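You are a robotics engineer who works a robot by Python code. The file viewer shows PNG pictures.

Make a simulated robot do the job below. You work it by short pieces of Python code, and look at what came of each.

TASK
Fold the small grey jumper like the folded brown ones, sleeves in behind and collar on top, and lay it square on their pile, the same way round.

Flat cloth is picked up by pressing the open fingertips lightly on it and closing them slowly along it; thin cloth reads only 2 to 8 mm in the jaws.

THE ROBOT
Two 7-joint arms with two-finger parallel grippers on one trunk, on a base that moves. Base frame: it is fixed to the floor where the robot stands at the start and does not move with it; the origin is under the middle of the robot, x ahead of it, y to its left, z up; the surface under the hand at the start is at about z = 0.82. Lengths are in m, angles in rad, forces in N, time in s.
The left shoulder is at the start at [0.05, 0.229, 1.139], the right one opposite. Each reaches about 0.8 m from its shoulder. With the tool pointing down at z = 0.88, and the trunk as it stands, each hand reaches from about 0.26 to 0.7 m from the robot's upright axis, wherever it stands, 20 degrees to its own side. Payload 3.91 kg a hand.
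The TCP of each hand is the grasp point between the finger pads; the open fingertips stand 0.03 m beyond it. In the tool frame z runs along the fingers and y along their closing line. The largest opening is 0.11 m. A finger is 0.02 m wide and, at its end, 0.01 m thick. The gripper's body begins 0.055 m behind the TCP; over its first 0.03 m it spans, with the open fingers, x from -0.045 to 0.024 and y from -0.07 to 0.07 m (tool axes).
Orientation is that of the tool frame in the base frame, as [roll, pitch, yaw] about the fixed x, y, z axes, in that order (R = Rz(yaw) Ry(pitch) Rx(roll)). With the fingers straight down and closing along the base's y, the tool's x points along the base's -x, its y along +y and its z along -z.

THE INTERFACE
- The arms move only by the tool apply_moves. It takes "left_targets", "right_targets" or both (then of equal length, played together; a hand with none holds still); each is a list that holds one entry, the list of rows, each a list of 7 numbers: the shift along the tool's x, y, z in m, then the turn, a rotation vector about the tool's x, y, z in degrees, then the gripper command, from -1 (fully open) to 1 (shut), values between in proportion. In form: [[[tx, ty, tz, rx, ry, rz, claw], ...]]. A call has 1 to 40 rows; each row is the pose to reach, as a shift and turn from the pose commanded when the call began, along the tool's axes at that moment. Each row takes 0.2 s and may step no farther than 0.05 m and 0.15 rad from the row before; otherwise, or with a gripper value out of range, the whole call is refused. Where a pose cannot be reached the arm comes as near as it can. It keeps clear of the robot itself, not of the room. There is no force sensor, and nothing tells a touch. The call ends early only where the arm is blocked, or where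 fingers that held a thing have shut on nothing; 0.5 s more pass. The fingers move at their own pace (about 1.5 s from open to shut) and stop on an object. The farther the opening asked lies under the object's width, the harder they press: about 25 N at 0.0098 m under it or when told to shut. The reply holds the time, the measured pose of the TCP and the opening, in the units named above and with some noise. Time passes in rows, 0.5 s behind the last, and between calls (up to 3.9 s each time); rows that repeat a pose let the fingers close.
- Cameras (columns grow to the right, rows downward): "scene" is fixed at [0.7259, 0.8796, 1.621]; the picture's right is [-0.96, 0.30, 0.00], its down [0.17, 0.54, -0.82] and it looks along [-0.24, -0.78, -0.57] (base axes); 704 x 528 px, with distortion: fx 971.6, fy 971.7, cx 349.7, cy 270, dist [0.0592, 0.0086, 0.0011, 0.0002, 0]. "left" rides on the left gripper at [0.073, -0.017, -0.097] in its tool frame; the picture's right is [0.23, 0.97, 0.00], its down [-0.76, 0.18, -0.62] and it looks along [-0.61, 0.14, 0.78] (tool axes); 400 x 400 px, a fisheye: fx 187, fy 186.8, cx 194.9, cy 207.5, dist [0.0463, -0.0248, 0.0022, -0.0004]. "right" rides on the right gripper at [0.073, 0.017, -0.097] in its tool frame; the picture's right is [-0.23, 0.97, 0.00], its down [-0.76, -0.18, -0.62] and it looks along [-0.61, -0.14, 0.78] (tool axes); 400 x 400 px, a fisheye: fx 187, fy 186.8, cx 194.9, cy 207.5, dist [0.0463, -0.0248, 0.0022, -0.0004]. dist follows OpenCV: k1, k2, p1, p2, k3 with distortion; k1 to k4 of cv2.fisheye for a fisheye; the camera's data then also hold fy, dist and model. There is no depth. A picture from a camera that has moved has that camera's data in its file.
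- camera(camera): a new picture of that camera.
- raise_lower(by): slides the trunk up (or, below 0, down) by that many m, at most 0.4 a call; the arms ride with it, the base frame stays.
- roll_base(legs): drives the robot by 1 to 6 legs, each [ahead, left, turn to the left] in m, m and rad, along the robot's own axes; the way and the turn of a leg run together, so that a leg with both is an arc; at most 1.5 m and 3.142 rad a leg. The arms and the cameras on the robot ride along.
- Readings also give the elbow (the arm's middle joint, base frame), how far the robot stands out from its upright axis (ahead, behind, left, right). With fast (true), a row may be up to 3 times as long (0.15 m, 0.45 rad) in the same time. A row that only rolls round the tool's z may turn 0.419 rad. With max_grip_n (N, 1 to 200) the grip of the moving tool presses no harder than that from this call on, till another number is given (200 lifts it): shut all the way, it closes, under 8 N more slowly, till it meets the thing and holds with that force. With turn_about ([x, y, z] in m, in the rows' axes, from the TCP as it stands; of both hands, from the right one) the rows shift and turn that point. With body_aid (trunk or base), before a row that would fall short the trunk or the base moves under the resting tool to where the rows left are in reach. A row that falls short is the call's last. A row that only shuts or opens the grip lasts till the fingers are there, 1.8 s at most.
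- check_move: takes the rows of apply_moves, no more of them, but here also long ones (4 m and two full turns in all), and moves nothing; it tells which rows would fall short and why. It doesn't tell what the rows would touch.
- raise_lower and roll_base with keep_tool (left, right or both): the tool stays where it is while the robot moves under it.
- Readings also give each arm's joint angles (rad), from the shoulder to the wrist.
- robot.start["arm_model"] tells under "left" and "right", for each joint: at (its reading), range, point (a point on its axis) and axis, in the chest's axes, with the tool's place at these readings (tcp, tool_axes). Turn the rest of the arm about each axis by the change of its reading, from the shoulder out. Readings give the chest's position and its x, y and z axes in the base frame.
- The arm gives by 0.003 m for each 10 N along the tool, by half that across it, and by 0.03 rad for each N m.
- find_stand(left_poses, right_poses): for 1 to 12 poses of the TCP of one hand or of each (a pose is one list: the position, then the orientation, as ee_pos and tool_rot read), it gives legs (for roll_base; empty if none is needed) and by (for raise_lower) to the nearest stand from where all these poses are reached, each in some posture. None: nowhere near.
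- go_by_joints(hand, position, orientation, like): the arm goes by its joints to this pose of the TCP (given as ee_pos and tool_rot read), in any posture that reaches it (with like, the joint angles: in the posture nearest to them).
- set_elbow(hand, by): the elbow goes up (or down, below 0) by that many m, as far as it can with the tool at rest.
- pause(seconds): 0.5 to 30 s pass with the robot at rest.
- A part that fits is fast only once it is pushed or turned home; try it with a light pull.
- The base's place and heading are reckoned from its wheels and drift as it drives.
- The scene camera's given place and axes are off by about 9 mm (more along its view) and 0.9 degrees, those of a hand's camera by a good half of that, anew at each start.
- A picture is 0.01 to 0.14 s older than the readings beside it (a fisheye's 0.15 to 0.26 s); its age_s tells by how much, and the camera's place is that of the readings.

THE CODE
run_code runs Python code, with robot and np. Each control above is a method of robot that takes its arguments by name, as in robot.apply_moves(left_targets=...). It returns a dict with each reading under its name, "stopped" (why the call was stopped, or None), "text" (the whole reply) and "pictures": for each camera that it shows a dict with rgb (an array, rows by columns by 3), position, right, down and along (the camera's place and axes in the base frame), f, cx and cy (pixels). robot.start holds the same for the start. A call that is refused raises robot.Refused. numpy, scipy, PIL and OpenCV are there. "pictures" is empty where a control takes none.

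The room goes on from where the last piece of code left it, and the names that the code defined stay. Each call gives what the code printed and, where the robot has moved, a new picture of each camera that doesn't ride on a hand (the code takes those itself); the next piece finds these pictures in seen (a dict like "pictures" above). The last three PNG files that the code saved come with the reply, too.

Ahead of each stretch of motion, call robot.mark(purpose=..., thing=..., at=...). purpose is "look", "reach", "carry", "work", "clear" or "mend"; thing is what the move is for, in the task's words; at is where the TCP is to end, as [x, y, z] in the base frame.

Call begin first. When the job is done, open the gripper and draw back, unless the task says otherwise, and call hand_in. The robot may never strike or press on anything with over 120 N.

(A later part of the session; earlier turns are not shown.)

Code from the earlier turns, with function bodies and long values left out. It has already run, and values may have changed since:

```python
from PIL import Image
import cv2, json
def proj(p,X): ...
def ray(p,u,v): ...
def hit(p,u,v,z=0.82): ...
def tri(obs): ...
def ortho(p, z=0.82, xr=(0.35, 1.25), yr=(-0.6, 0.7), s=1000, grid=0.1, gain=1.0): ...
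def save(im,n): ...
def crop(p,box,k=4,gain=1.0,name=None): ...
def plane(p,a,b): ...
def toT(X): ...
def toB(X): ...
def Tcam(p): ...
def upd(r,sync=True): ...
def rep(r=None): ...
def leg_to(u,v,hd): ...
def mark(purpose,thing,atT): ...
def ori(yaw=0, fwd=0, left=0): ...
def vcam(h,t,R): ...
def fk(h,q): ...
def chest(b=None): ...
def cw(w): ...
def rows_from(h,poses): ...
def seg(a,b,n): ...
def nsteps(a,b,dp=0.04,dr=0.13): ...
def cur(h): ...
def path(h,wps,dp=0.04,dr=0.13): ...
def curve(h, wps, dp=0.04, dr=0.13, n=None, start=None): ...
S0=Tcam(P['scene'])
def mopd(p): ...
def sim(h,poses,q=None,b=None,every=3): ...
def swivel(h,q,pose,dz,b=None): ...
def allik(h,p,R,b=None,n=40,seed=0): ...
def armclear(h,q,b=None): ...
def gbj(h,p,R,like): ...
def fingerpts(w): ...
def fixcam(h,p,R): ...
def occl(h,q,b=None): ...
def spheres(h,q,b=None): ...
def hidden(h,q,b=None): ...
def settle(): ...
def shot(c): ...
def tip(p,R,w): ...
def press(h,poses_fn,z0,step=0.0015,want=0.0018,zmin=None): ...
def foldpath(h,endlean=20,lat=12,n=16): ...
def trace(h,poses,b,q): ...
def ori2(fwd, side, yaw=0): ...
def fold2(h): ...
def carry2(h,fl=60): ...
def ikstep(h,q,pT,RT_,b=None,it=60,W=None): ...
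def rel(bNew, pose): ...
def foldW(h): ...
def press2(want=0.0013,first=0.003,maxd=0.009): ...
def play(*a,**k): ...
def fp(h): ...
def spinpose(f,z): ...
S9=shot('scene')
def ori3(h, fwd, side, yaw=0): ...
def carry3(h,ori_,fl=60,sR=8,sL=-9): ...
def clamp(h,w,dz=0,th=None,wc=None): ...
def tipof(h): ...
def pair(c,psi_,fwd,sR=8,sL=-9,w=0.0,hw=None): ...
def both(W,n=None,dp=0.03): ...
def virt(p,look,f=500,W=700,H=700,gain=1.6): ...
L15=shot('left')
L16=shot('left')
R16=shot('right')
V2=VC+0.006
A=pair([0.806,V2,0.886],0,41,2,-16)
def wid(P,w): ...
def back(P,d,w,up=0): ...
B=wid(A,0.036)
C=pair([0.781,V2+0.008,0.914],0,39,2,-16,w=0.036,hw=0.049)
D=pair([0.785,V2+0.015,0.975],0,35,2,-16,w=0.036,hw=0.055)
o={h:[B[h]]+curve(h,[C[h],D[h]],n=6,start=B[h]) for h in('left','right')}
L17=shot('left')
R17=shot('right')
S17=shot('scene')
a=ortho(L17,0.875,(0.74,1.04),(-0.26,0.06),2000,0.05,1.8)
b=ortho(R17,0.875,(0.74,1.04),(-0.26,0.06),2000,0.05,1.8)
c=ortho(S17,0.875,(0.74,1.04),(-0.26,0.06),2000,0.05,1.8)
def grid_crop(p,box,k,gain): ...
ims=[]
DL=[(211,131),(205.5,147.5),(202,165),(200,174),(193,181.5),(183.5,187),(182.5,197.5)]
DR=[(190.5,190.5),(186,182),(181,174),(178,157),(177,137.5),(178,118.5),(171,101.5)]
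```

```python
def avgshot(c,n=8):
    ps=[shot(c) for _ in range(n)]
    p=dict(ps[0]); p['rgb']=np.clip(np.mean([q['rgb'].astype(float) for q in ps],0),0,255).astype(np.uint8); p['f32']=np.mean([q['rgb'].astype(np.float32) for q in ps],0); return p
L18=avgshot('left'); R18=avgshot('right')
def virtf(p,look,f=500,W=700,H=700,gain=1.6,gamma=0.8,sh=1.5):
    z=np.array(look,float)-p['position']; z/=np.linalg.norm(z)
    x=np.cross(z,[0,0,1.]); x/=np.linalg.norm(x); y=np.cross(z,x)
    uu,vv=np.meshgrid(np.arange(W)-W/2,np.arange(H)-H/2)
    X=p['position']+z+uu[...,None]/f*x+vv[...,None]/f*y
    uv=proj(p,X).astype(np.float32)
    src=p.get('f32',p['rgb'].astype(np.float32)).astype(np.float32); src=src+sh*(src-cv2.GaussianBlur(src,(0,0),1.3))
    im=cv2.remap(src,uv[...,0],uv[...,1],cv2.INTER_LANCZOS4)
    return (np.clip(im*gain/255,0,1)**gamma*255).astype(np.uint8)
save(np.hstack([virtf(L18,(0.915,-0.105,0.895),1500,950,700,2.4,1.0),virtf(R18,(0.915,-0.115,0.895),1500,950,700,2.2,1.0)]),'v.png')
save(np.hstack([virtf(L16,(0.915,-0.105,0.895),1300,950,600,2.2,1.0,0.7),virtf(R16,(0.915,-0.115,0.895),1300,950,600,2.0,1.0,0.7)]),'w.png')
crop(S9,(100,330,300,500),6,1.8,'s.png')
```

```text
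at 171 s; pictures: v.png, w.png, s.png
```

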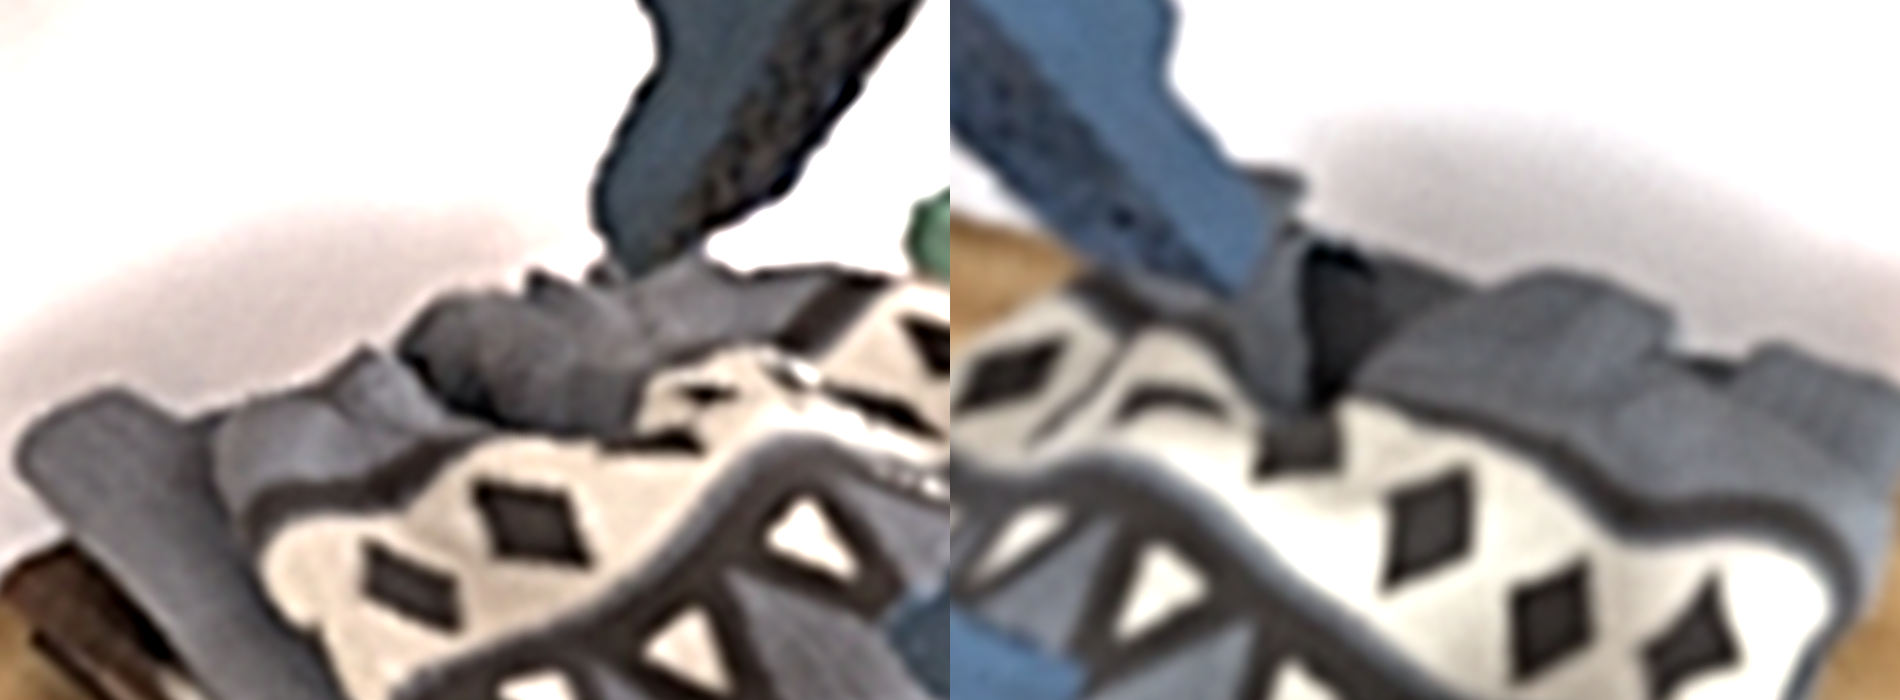

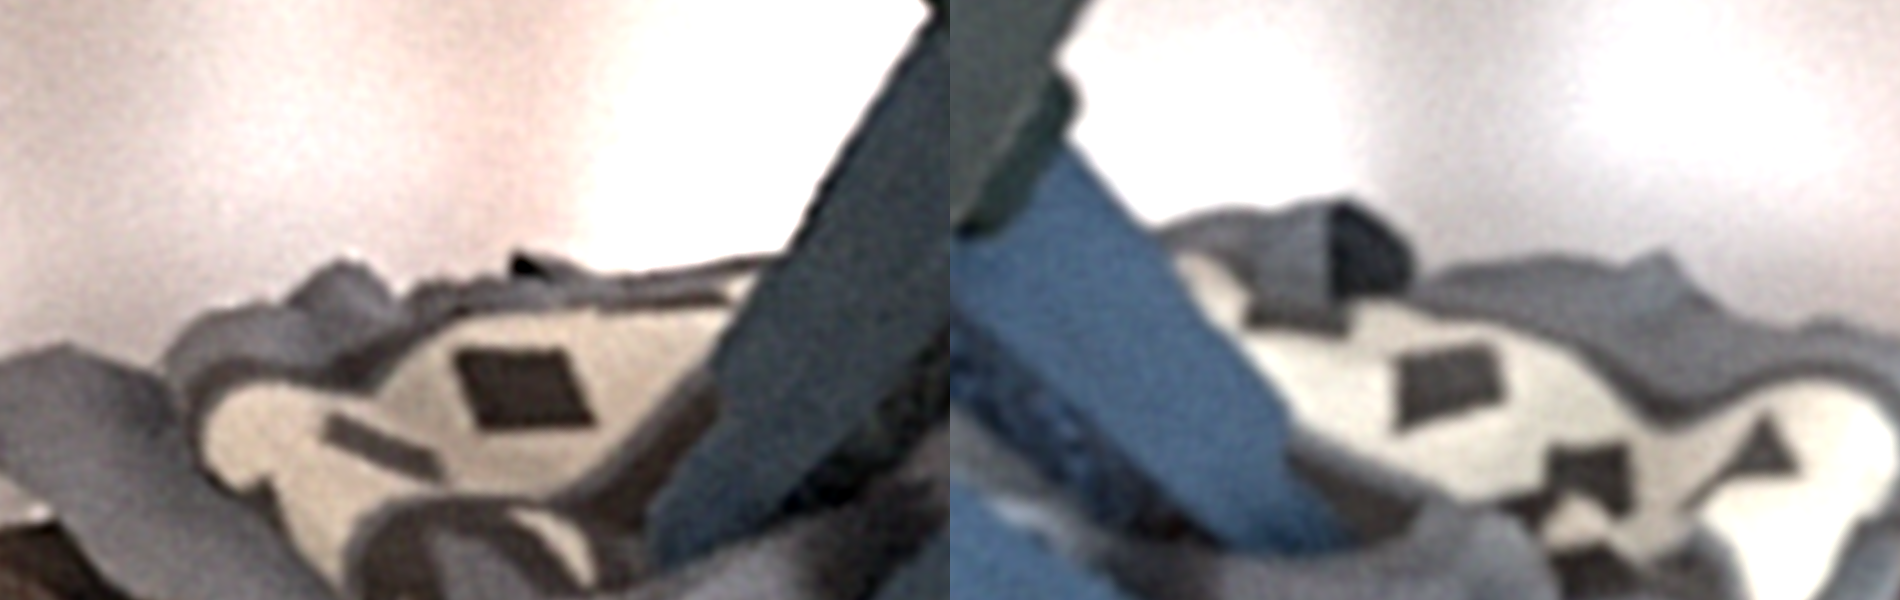

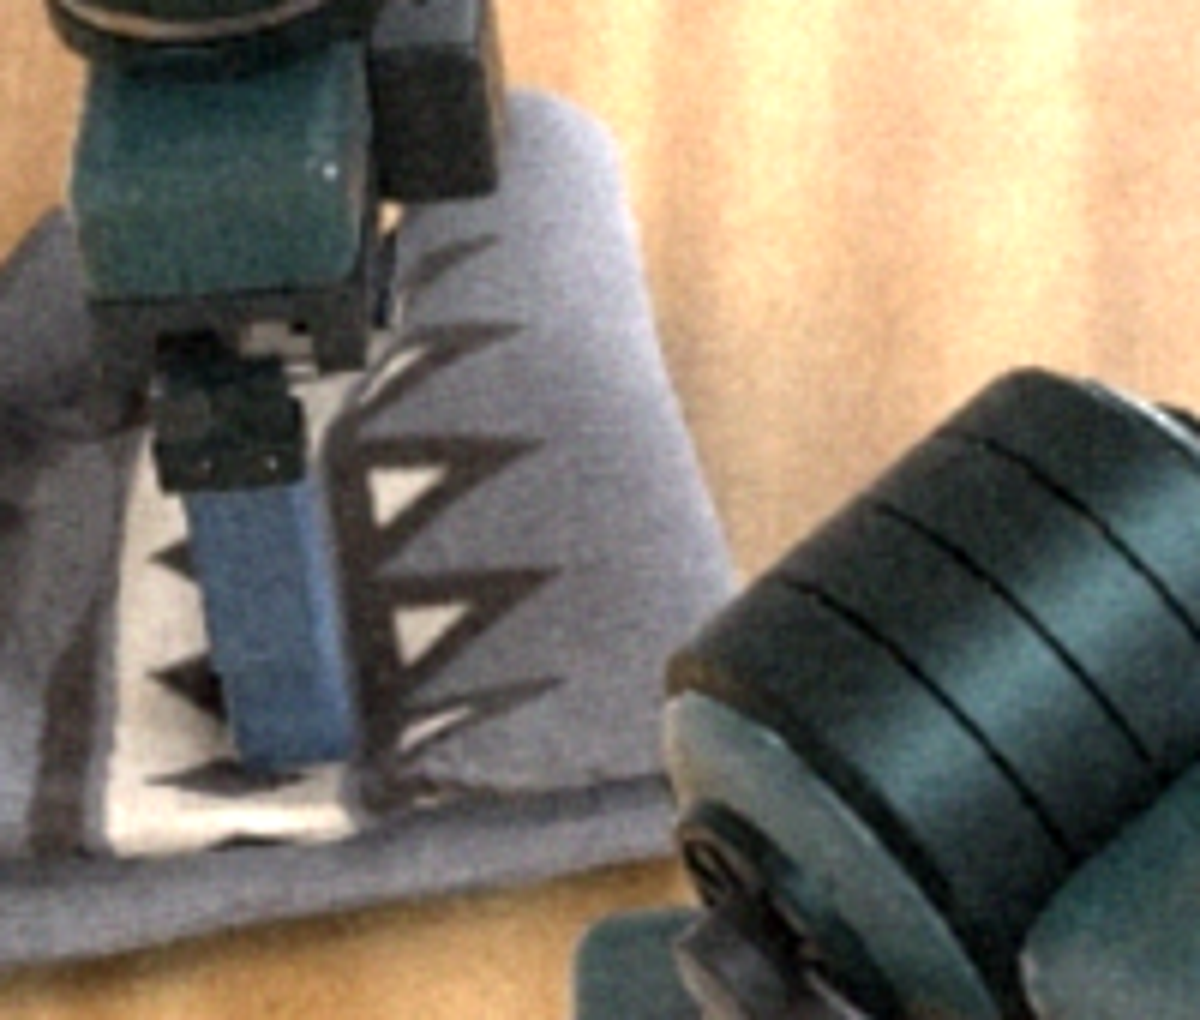

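```python
def duo(pl,pr,fwd,sR=2,sL=-16,w=0.002):
    return {'left':tip(pl,ori3('left',fwd,sL,0),w),'right':tip(pr,ori3('right',fwd,sR,0),w)}
Hv=duo([0.885,-0.052,0.945],[0.888,-0.162,0.945],43,2,-17)
P1=duo([0.90,-0.055,0.892],[0.90,-0.162,0.888],45,2,-17)
P2=duo([0.92,-0.037,0.891],[0.918,-0.160,0.888],46,2,-17)
o=both([Hv,P1,P2],dp=0.025)
for h in o:
    q=sim(h,o[h],every=2); print(armclear(h,q))
r=play(**o,check=True)
mark('reach','small grey jumper',[0.866,-0.107,0.966])
r=play(**both([Hv],dp=0.03))
settle()
L19=avgshot('left',4); R19=avgshot('right',4)
save(np.hstack([virtf(L19,(0.90,-0.09,0.89),800,950,750,2.0,1.0,0.7),virtf(R19,(0.90,-0.125,0.89),800,950,750,1.8,1.0,0.7)]),'v.png')
ims=[ortho(P,0.893,(0.77,1.02),(-0.23,0.02),3000,0.05,1.9) for P in (L19,R19)]
save(np.hstack(ims),'o.png')
```

```text
0 [ 0.789 -0.025  0.996] e 0.0 0.0 elb [0.66  0.327 1.139] mop 0.756 wr [0.681 0.028 1.143] [ 1.57  0.1  -1.55  1.32  0.93 -1.3  -0.01]
2 [ 0.835 -0.036  0.986] e 0.0 0.0 elb [0.654 0.311 1.131] mop 0.739 wr [0.719 0.018 1.127] [ 1.54  0.05 -1.57  1.11  0.9  -1.18 -0.12]
4 [ 0.869 -0.044  0.956] e 0.0 0.0 elb [0.645 0.294 1.113] mop 0.719 wr [0.744 0.011 1.088] [ 1.49 -0.01 -1.61  0.93  0.82 -1.03 -0.16]
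6 [ 0.882 -0.045  0.912] e 0.0 0.0 elb [0.637 0.283 1.09 ] mop 0.705 wr [0.753 0.01  1.04 ] [ 1.41 -0.06 -1.66  0.81  0.76 -0.92 -0.14]
7 [ 0.899 -0.028  0.911] e 0.0 0.0 elb [0.643 0.295 1.089] mop 0.719 wr [0.769 0.027 1.037] [ 1.41 -0.01 -1.66  0.82  0.76 -0.89 -0.16]
(np.float64(0.49), np.float64(0.18), np.float64(0.987), array([ 0.899, -0.028,  0.911]))
0 [ 0.793 -0.145  0.999] e 0.0 0.0 elb [ 0.399 -0.249  1.114] mop 0.126 wr [ 0.681 -0.152  1.152] [ 1.46  0.61 -1.35  1.38 -1.92  1.11  2.  ]
2 [ 0.837 -0.157  0.989] e 0.0 0.0 elb [ 0.424 -0.226  1.108] mop 0.154 wr [ 0.717 -0.163  1.136] [ 1.44  0.5  -1.34  1.15 -1.91  1.01  1.88]
4 [ 0.87  -0.163  0.96 ] e 0.0 0.0 elb [ 0.441 -0.205  1.091] mop 0.18 wr [ 0.739 -0.17   1.098] [ 1.39  0.41 -1.34  0.96 -1.92  0.86  1.78]
6 [ 0.876 -0.163  0.913] e 0.0 0.0 elb [ 0.443 -0.195  1.069] mop 0.19 wr [ 0.742 -0.17   1.049] [ 1.31  0.37 -1.35  0.89 -1.94  0.75  1.75]
7 [ 0.896 -0.161  0.909] e 0.0 0.0 elb [ 0.46  -0.171  1.068] mop 0.219 wr [ 0.76  -0.168  1.041] [ 1.31  0.28 -1.32  0.72 -1.89  0.7   1.64]
(np.float64(0.137), np.float64(0.23), np.float64(0.991), array([ 0.896, -0.161,  0.909]))
every row is in reach
t 172.3 stopped None
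left pos [ 0.865 -0.043  0.967] err mm [-0.9  0.   0.5] rot err [ 0.   0.3 -0.1] z-axis [ 0.65 -0.29 -0.7 ] w 0.0 elbow [0.647 0.297 1.12 ] q [1.506, -0.003, -1.607, 0.96, 0.848, -1.056, -0.162]
right pos [ 0.867 -0.163  0.967] err mm [-0.9 -0.2  0.1] rot err [-0.   0.3  0.2] z-axis [ 0.68  0.04 -0.73] w 0.0 elbow [ 0.44  -0.206  1.095] q [1.395, 0.412, -1.323, 0.976, -1.92, 0.888, 1.778]
base [0.237 0.228] -20.0 chest z 1.1409 out [0.75, 0.3, 0.3, 0.4]
at 173 s; pictures: scene, v.png, o.png
```

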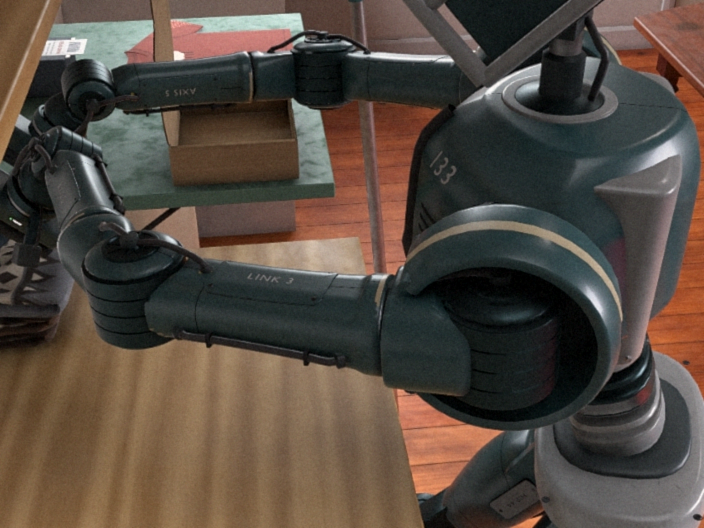

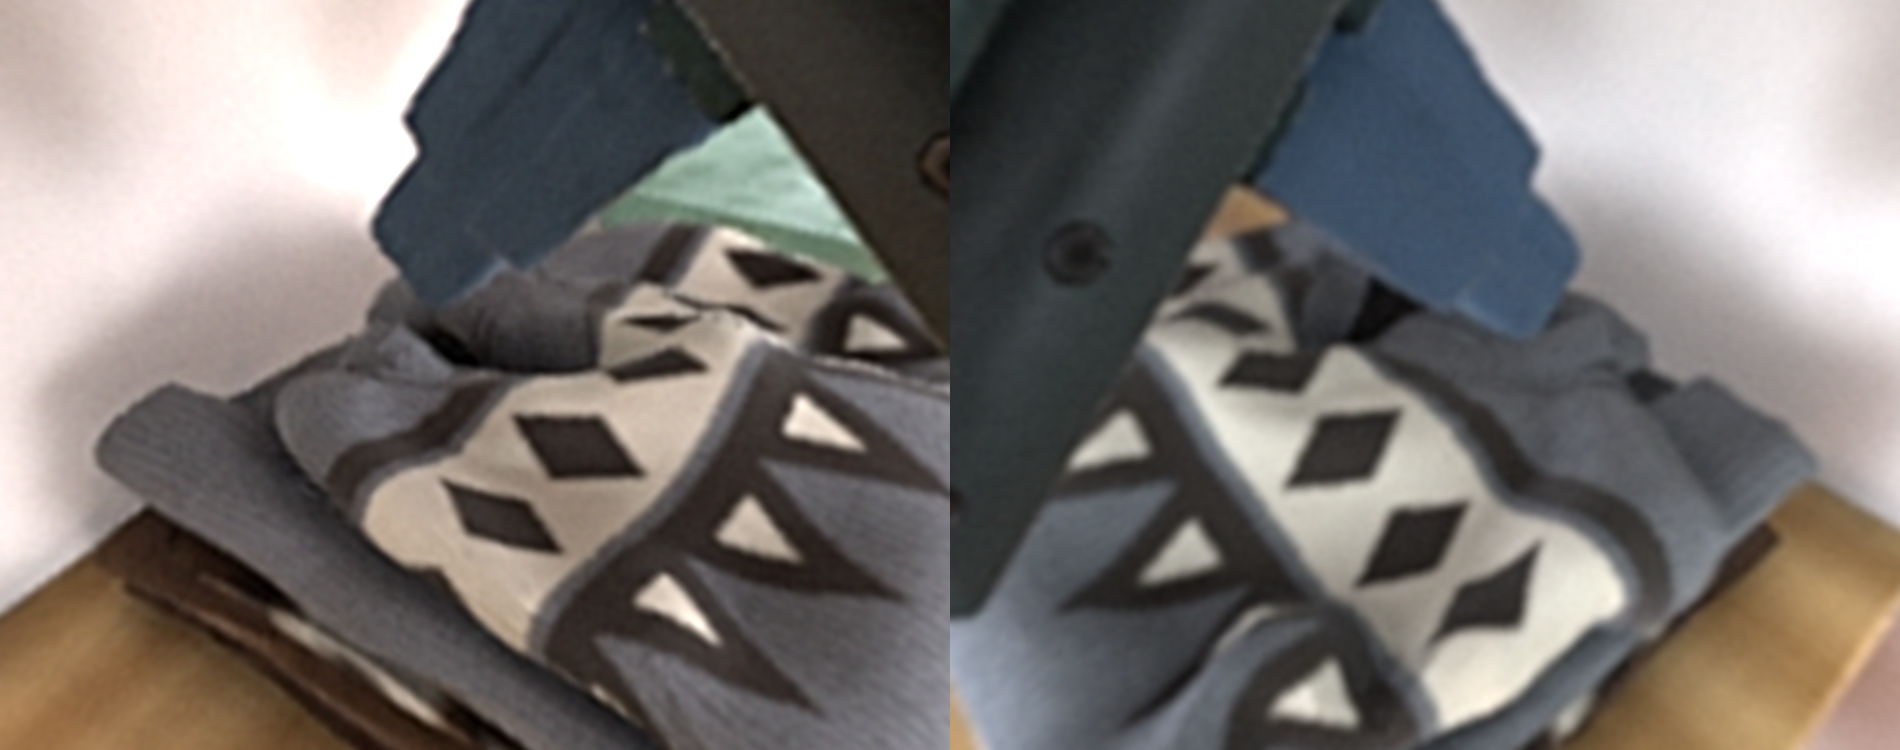

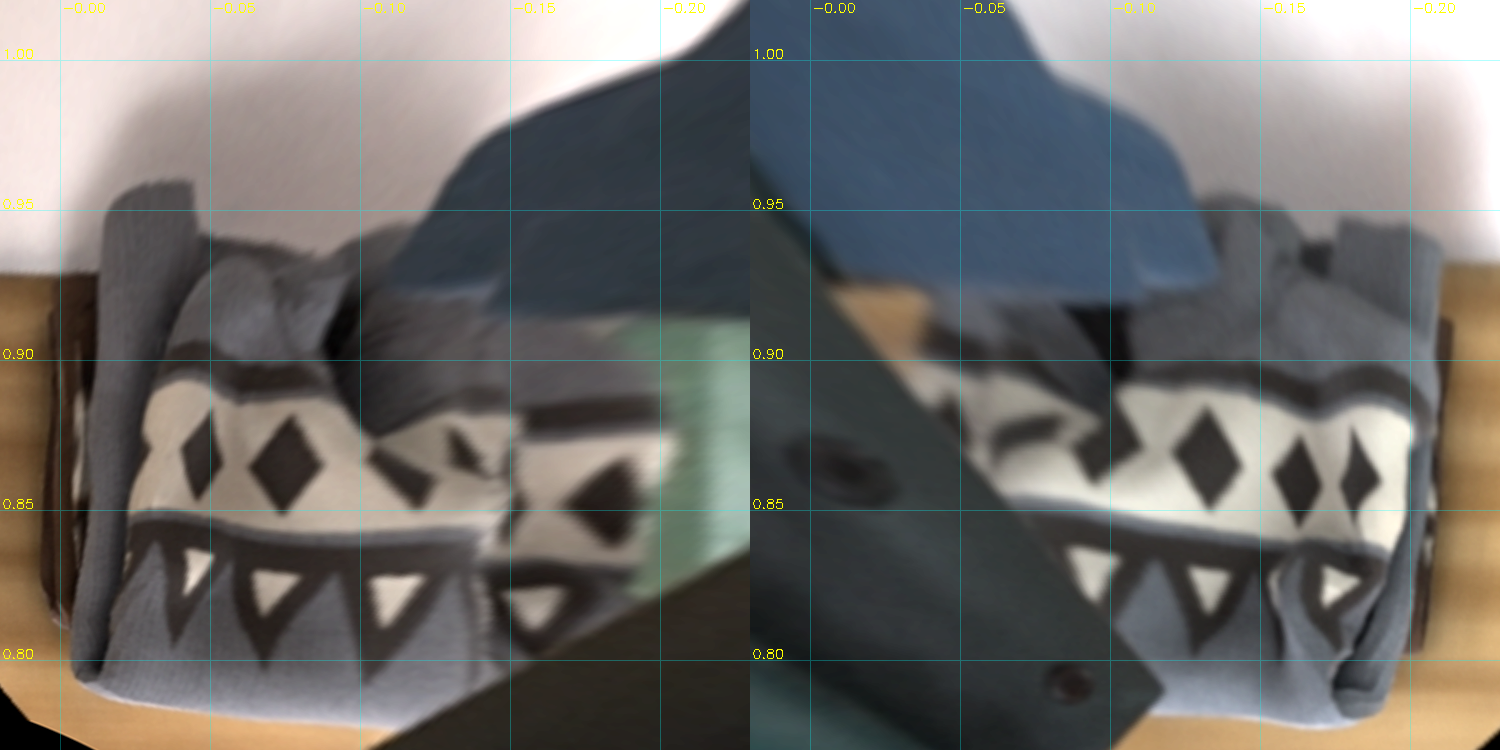

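```python
print(L19['position'],R19['position'])
save(np.hstack([grid_crop(L19,(40,60,240,260),5,2.0),grid_crop(R19,(150,60,350,260),5,1.6)]),'h.png')
def oh(P,X,Y,off=0): # ortho px -> image px
    u=1.02-(Y+0.5)/3000; v=0.02-(X-off+0.5)/3000
    return proj(P,np.array([u,v,0.893]))
pts={'D1':(L17,(211,131),L19,oh(L19,203,455)),'D2':(L17,(205.5,147.5),L19,oh(L19,287,465)),'T3':(L17,(180,169.5),L19,oh(L19,395,595)),
'stripeL':(L17,(229,121),L19,oh(L19,180,380)),'collarL':(L17,(236,149),L19,oh(L19,355,272)),'hemL':(L17,(257,110),L19,oh(L19,110,208)),
'D5':(R17,(177,137.5),R19,oh(R19,1208,457,750)),'D6':(R17,(178,118.5),R19,oh(R19,1298,480,750)),'D7':(R17,(171,101.5),R19,oh(R19,1360,480,750)),
'notchR':(R17,(164.5,117),R19,oh(R19,1320,418,750)),'hemR':(R17,(129,95),R19,oh(R19,1440,238,750)),'collarR':(R17,(137,128),R19,oh(R19,1280,213,750))}
for k,(a,pa,b,pb) in pts.items():
    X,e=tri([(a,*pa),(b,*pb)]); print(k,X,round(e[0],4))
```

```text
[0.811 0.051 1.006] [ 0.79  -0.237  1.022]
D1 [ 0.87  -0.051  0.888] 0.0005
D2 [ 0.863 -0.072  0.896] 0.0004
T3 [ 0.82  -0.088  0.909] 0.0003
stripeL [ 0.889 -0.034  0.897] 0.0027
collarL [ 0.908 -0.071  0.912] 0.0017
hemL [ 1.015 -0.047  0.84 ] 0.0012
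D5 [ 0.863 -0.14   0.902] 0.0004
D6 [ 0.861 -0.162  0.892] 0.0007
D7 [ 0.856 -0.186  0.901] 0.0007
notchR [ 0.886 -0.166  0.888] 0.0021
hemR [ 0.955 -0.207  0.882] 0.0008
collarR [ 0.959 -0.151  0.885] 0.0009
at 173 s; pictures: h.png
```

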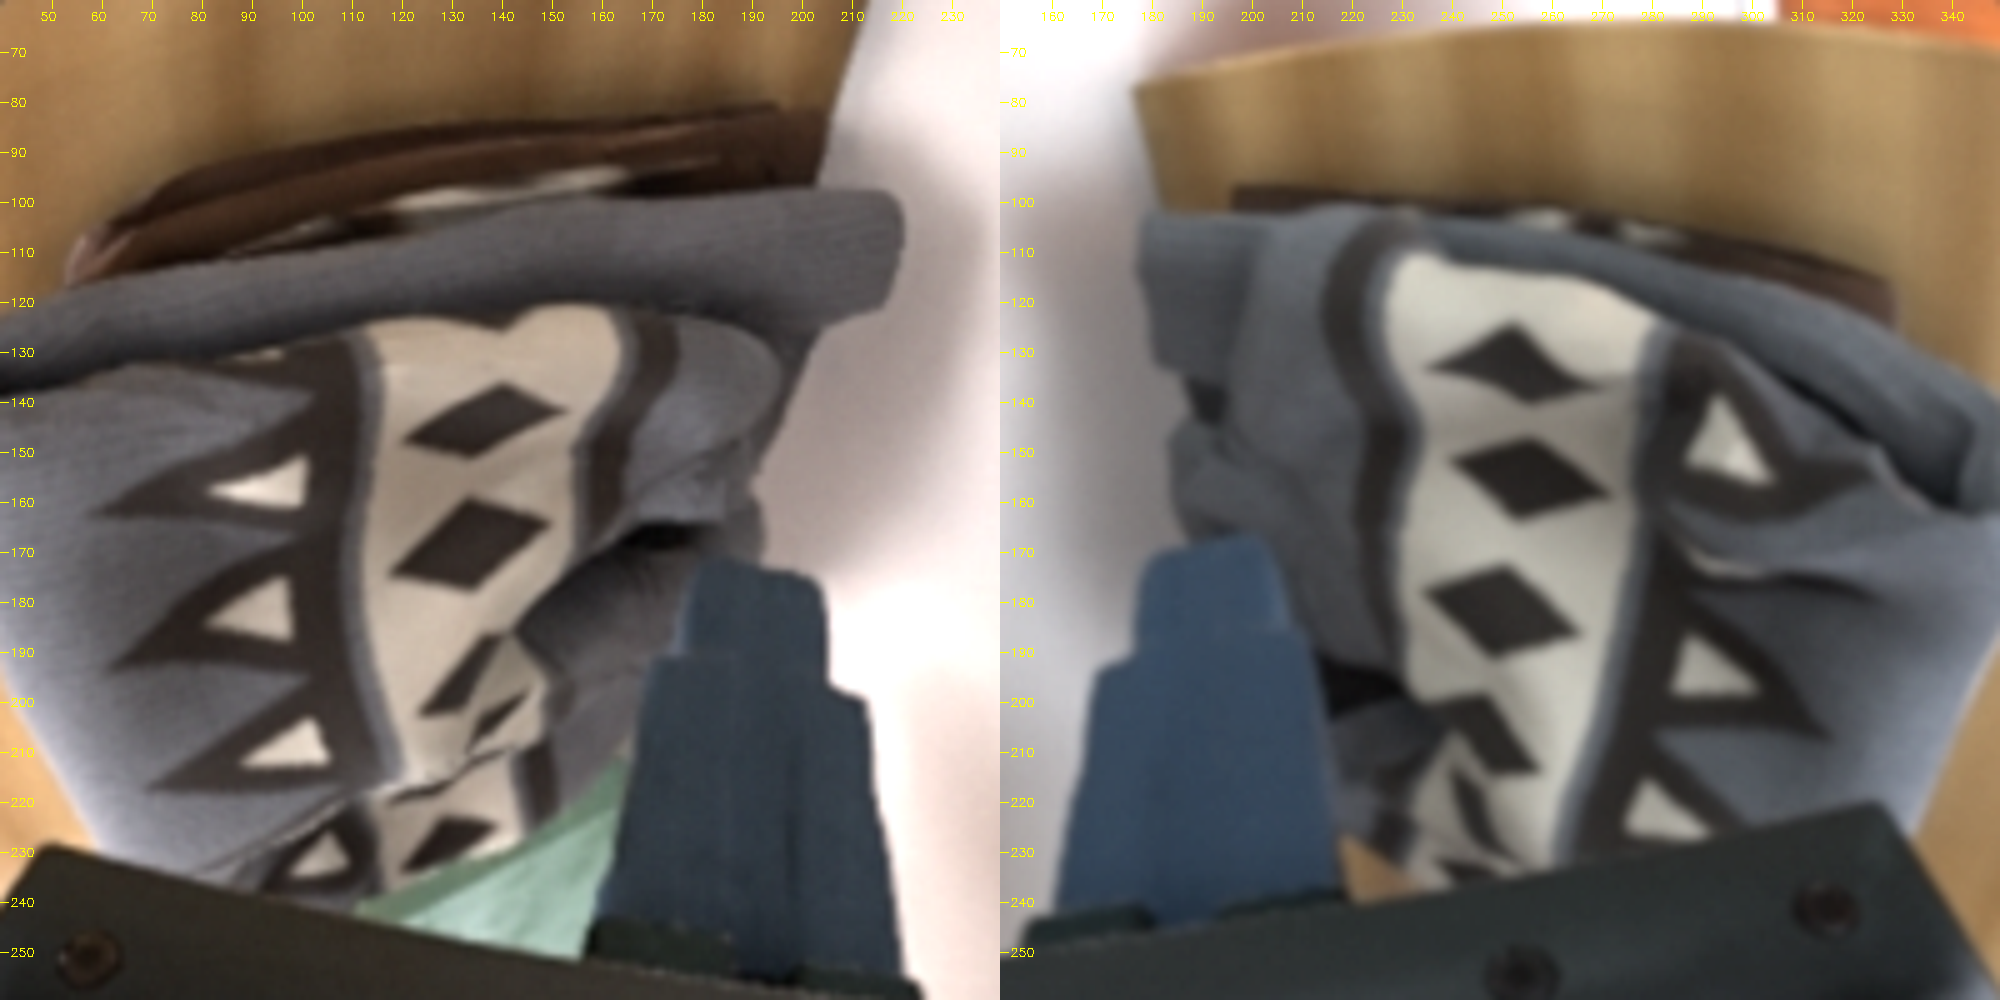

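```python
P0=duo([0.90,-0.055,0.905],[0.90,-0.162,0.903],45,2,-17)
P1=duo([0.903,-0.056,0.886],[0.903,-0.162,0.883],45,2,-17)
P2=duo([0.928,-0.040,0.885],[0.928,-0.159,0.883],47,2,-17)
o1=both([P0,P1],n=4)
o2={h:seg(P1[h],P2[h],4) for h in('left','right')}
r=play(**{h:o1[h]+o2[h] for h in o1},check=True)
mark('work','small grey jumper',[0.906,-0.10,0.905])
r=play(**{h:o1[h]+o2[h] for h in o1})
settle()
L20=avgshot('left',3); R20=avgshot('right',3); S20=shot('scene')
save(np.hstack([virtf(L20,(0.89,-0.08,0.885),550,950,750,2.0,1.0,0.5),virtf(R20,(0.89,-0.135,0.885),550,950,750,1.8,1.0,0.5)]),'v.png')
ims=[ortho(P,0.88,(0.76,1.02),(-0.23,0.02),2500,0.05,1.9) for P in (L20,R20,S20)]
save(np.hstack(ims),'o.png')
```

```text
every row is in reach
t 174.8 stopped None
left pos [ 0.906 -0.031  0.905] err mm [-1.4  0.2  0.9] rot err [-0.3  0.1 -0.2] z-axis [ 0.7  -0.3  -0.65] w 0.0 elbow [0.638 0.288 1.083] q [1.389, -0.042, -1.646, 0.75, 0.733, -0.852, -0.188]
right pos [ 0.904 -0.16   0.905] err mm [-1.7 -0.3  1.2] rot err [0.1 0.3 0.2] z-axis [ 0.73  0.04 -0.69] w 0.0 elbow [ 0.468 -0.156  1.066] q [1.306, 0.223, -1.288, 0.625, -1.873, 0.674, 1.566]
base [0.237 0.228] -20.0 chest z 1.1408 out [0.79, 0.3, 0.3, 0.34]
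at 175 s; pictures: scene, v.png, o.png
```

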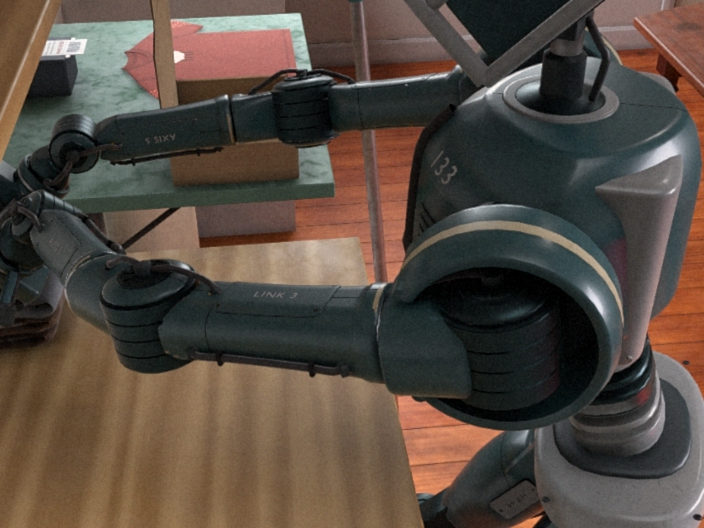

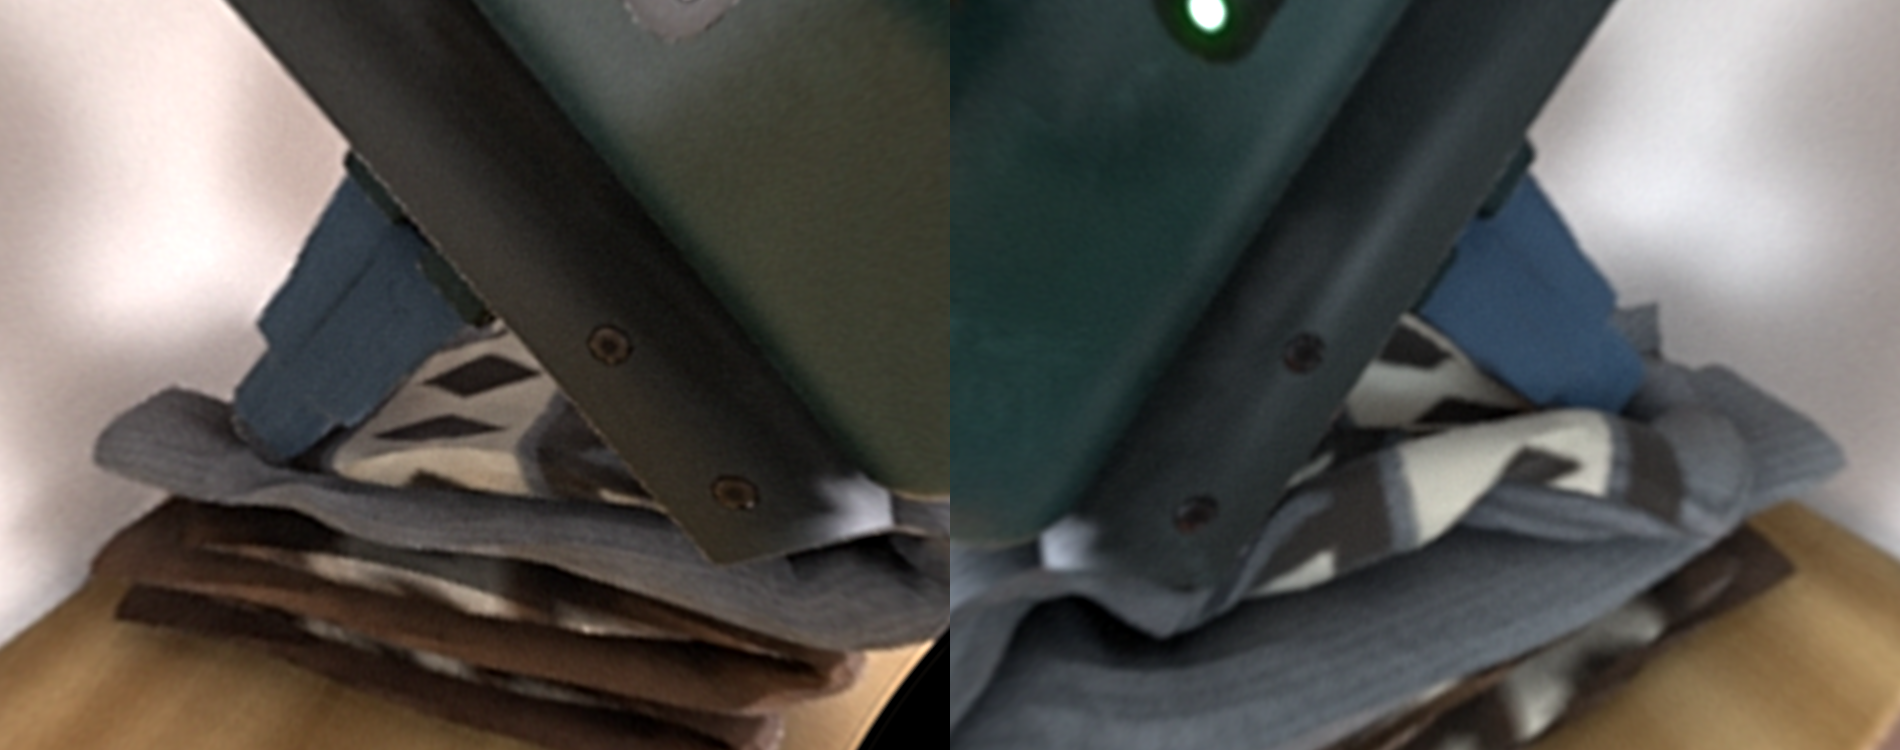

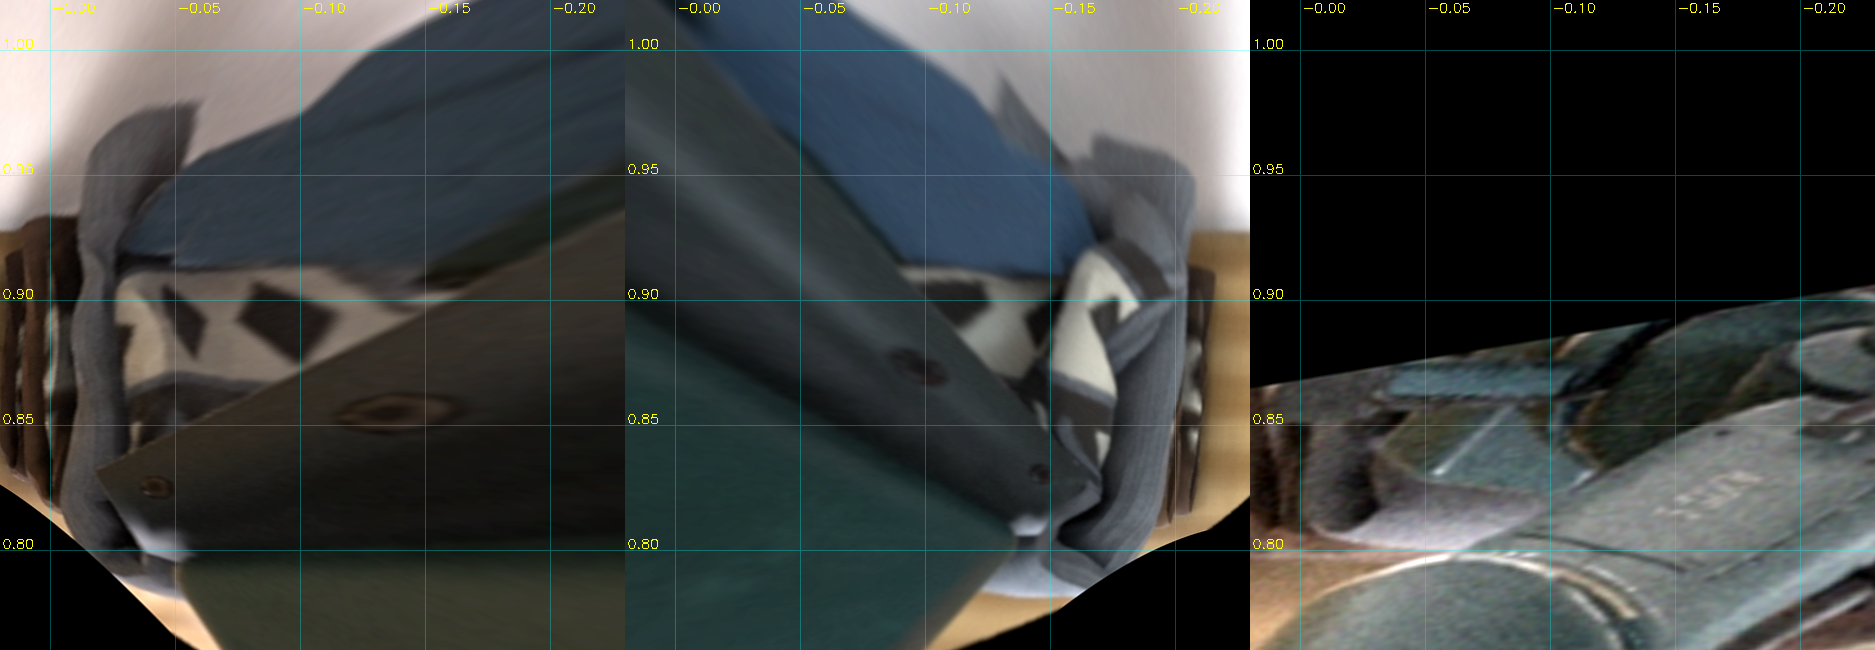

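```python
U1=duo([0.925,-0.040,0.91],[0.925,-0.159,0.908],46,2,-17,w=0.01)
U2=duo([0.885,-0.04,0.99],[0.888,-0.155,0.99],42,2,-17,w=0.05)
mark('clear','small grey jumper',[0.866,-0.095,1.01])
r=play(**both([U1,U2],n=5))
settle()
L21=avgshot('left',4); R21=avgshot('right',4); S21=shot('scene')
save(np.hstack([virtf(L21,(0.89,-0.09,0.885),800,950,750,2.0,1.0,0.7),virtf(R21,(0.89,-0.12,0.885),800,950,750,1.8,1.0,0.7)]),'v.png')
ims=[ortho(P,0.885,(0.76,1.02),(-0.23,0.02),2500,0.05,1.9) for P in (L21,R21,S21)]
save(np.hstack(ims),'o.png')
print(L21['position'],R21['position'])
```

```text
t 177.3 stopped None
left pos [ 0.865 -0.032  1.011] err mm [-0.5 -0.5 -0.4] rot err [ 0.2 -0.1 -0.2] z-axis [ 0.64 -0.29 -0.71] w 0.0496 elbow [0.653 0.311 1.142] q [1.581, 0.045, -1.564, 1.026, 0.916, -1.129, -0.209]
right pos [ 0.868 -0.156  1.012] err mm [-0.1  0.2  0. ] rot err [ 0.  -0.1 -0.1] z-axis [ 0.67  0.03 -0.74] w 0.0496 elbow [ 0.445 -0.205  1.12 ] q [1.487, 0.403, -1.337, 0.983, -1.876, 0.969, 1.801]
base [0.237 0.228] -20.0 chest z 1.1393 out [0.77, 0.3, 0.3, 0.4]
[0.812 0.063 1.052] [ 0.791 -0.229  1.069]
at 178 s; pictures: scene, v.png, o.png
```

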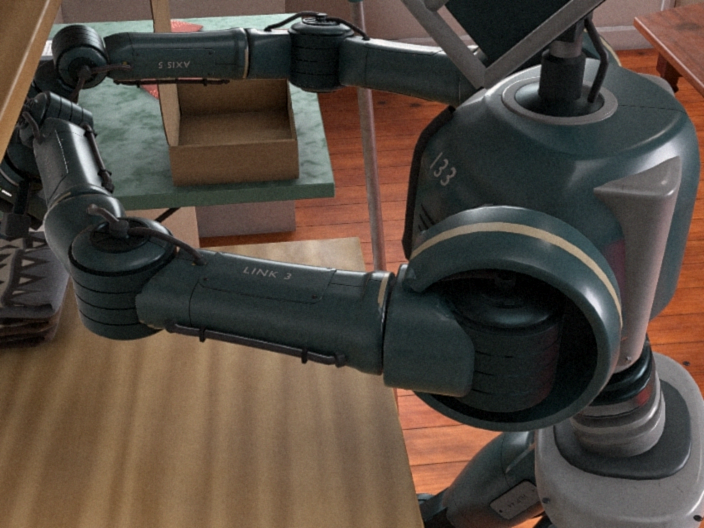

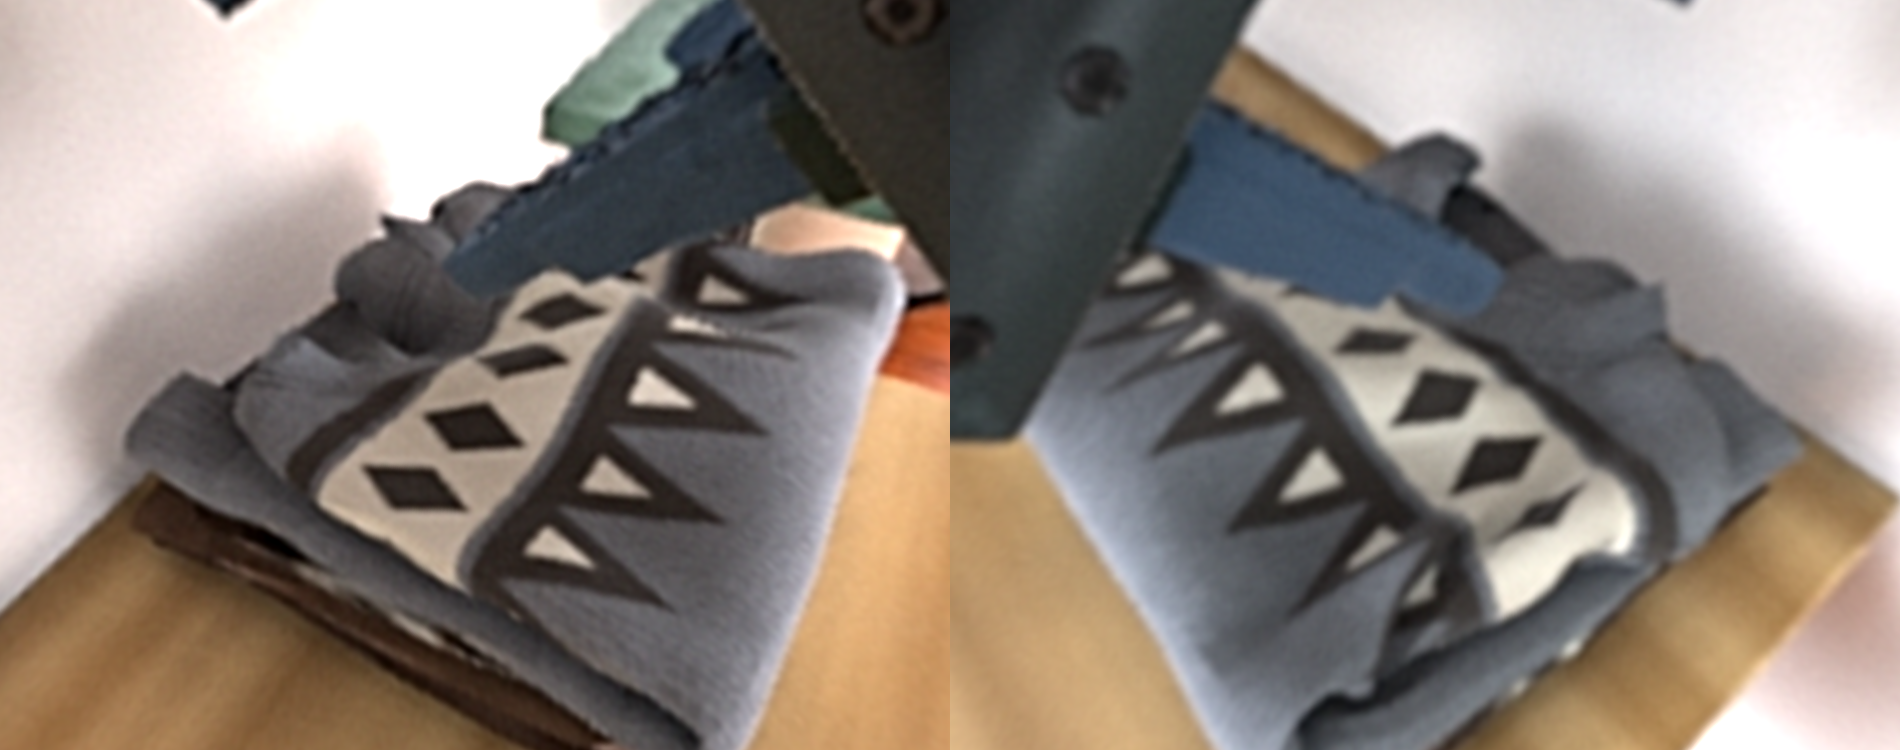

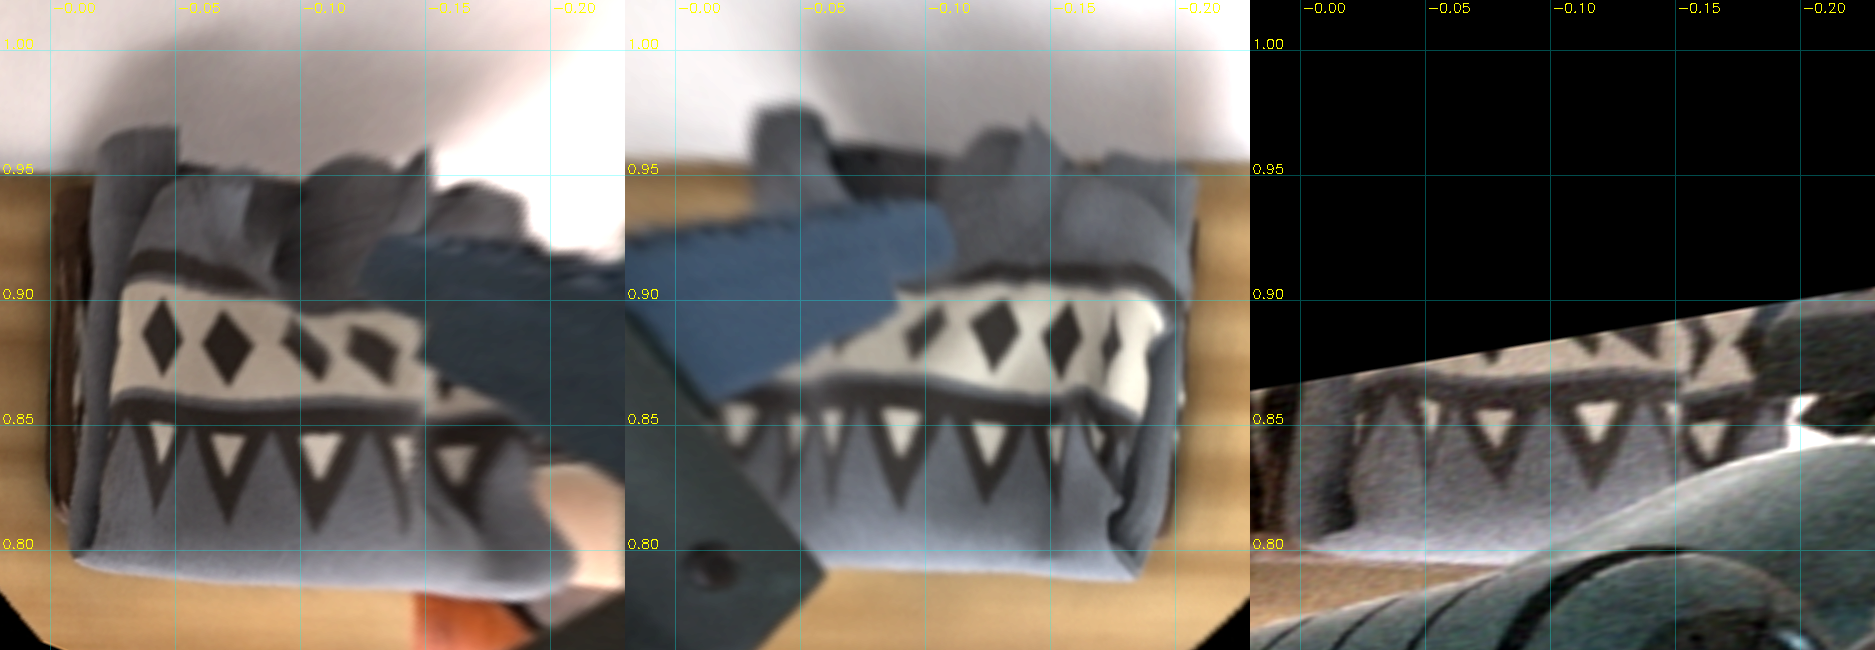

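```python
F=duo([0.775,0.06,1.02],[0.785,-0.075,1.02],40,-2,-14,w=0.11)
o=both([F],n=7)
for h in o:
    q=None;cl=[]
    for p in o[h]:
        q=sim(h,[p],q=q,every=0); cl.append(armclear(h,q)[:2])
    print(h,np.round(cl,3).tolist())
r=play(**o,check=True)
mark('clear','small grey jumper',[0.76,-0.005,1.043])
r=play(**o)
settle()
L22=avgshot('left',4); R22=avgshot('right',4); S22=shot('scene')
save(np.hstack([virtf(L22,(0.885,-0.105,0.875),1100,950,750,2.0,1.0,0.7),virtf(R22,(0.885,-0.105,0.875),900,950,750,1.8,1.0,0.7)]),'v.png')
ims=[ortho(P,0.885,(0.76,1.02),(-0.23,0.02),2500,0.05,1.9) for P in (L22,R22,S22)]
save(np.hstack(ims),'o.png')
Image.fromarray(np.hstack([S0['rgb'],S22['rgb']])).save('s.png')
```

```text
left [[0.468, 0.121], [0.468, 0.117], [0.469, 0.113], [0.471, 0.107], [0.473, 0.104], [0.476, 0.101], [0.48, 0.099]]
right [[0.087, 0.117], [0.077, 0.112], [0.068, 0.107], [0.062, 0.102], [0.057, 0.098], [0.053, 0.095], [0.051, 0.094]]
every row is in reach
t 179.8 stopped None
left pos [0.756 0.067 1.042] err mm [ 0.2 -0.3 -0.6] rot err [-0.2 -0.1 -0.3] z-axis [ 0.62 -0.25 -0.74] w 0.11 elbow [0.673 0.412 1.166] q [1.662, 0.38, -1.536, 1.78, 0.944, -1.478, 0.108]
right pos [ 0.765 -0.074  1.043] err mm [-0.7 -0.1 -0.2] rot err [ 0.3 -0.   0.1] z-axis [ 0.64 -0.03 -0.77] w 0.1096 elbow [ 0.407 -0.245  1.135] q [1.545, 0.585, -1.377, 1.648, -2.065, 1.243, 2.33]
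base [0.237 0.228] -20.0 chest z 1.1387 out [0.66, 0.3, 0.38, 0.45]
at 180 s; pictures: scene, v.png, o.png, s.png
```

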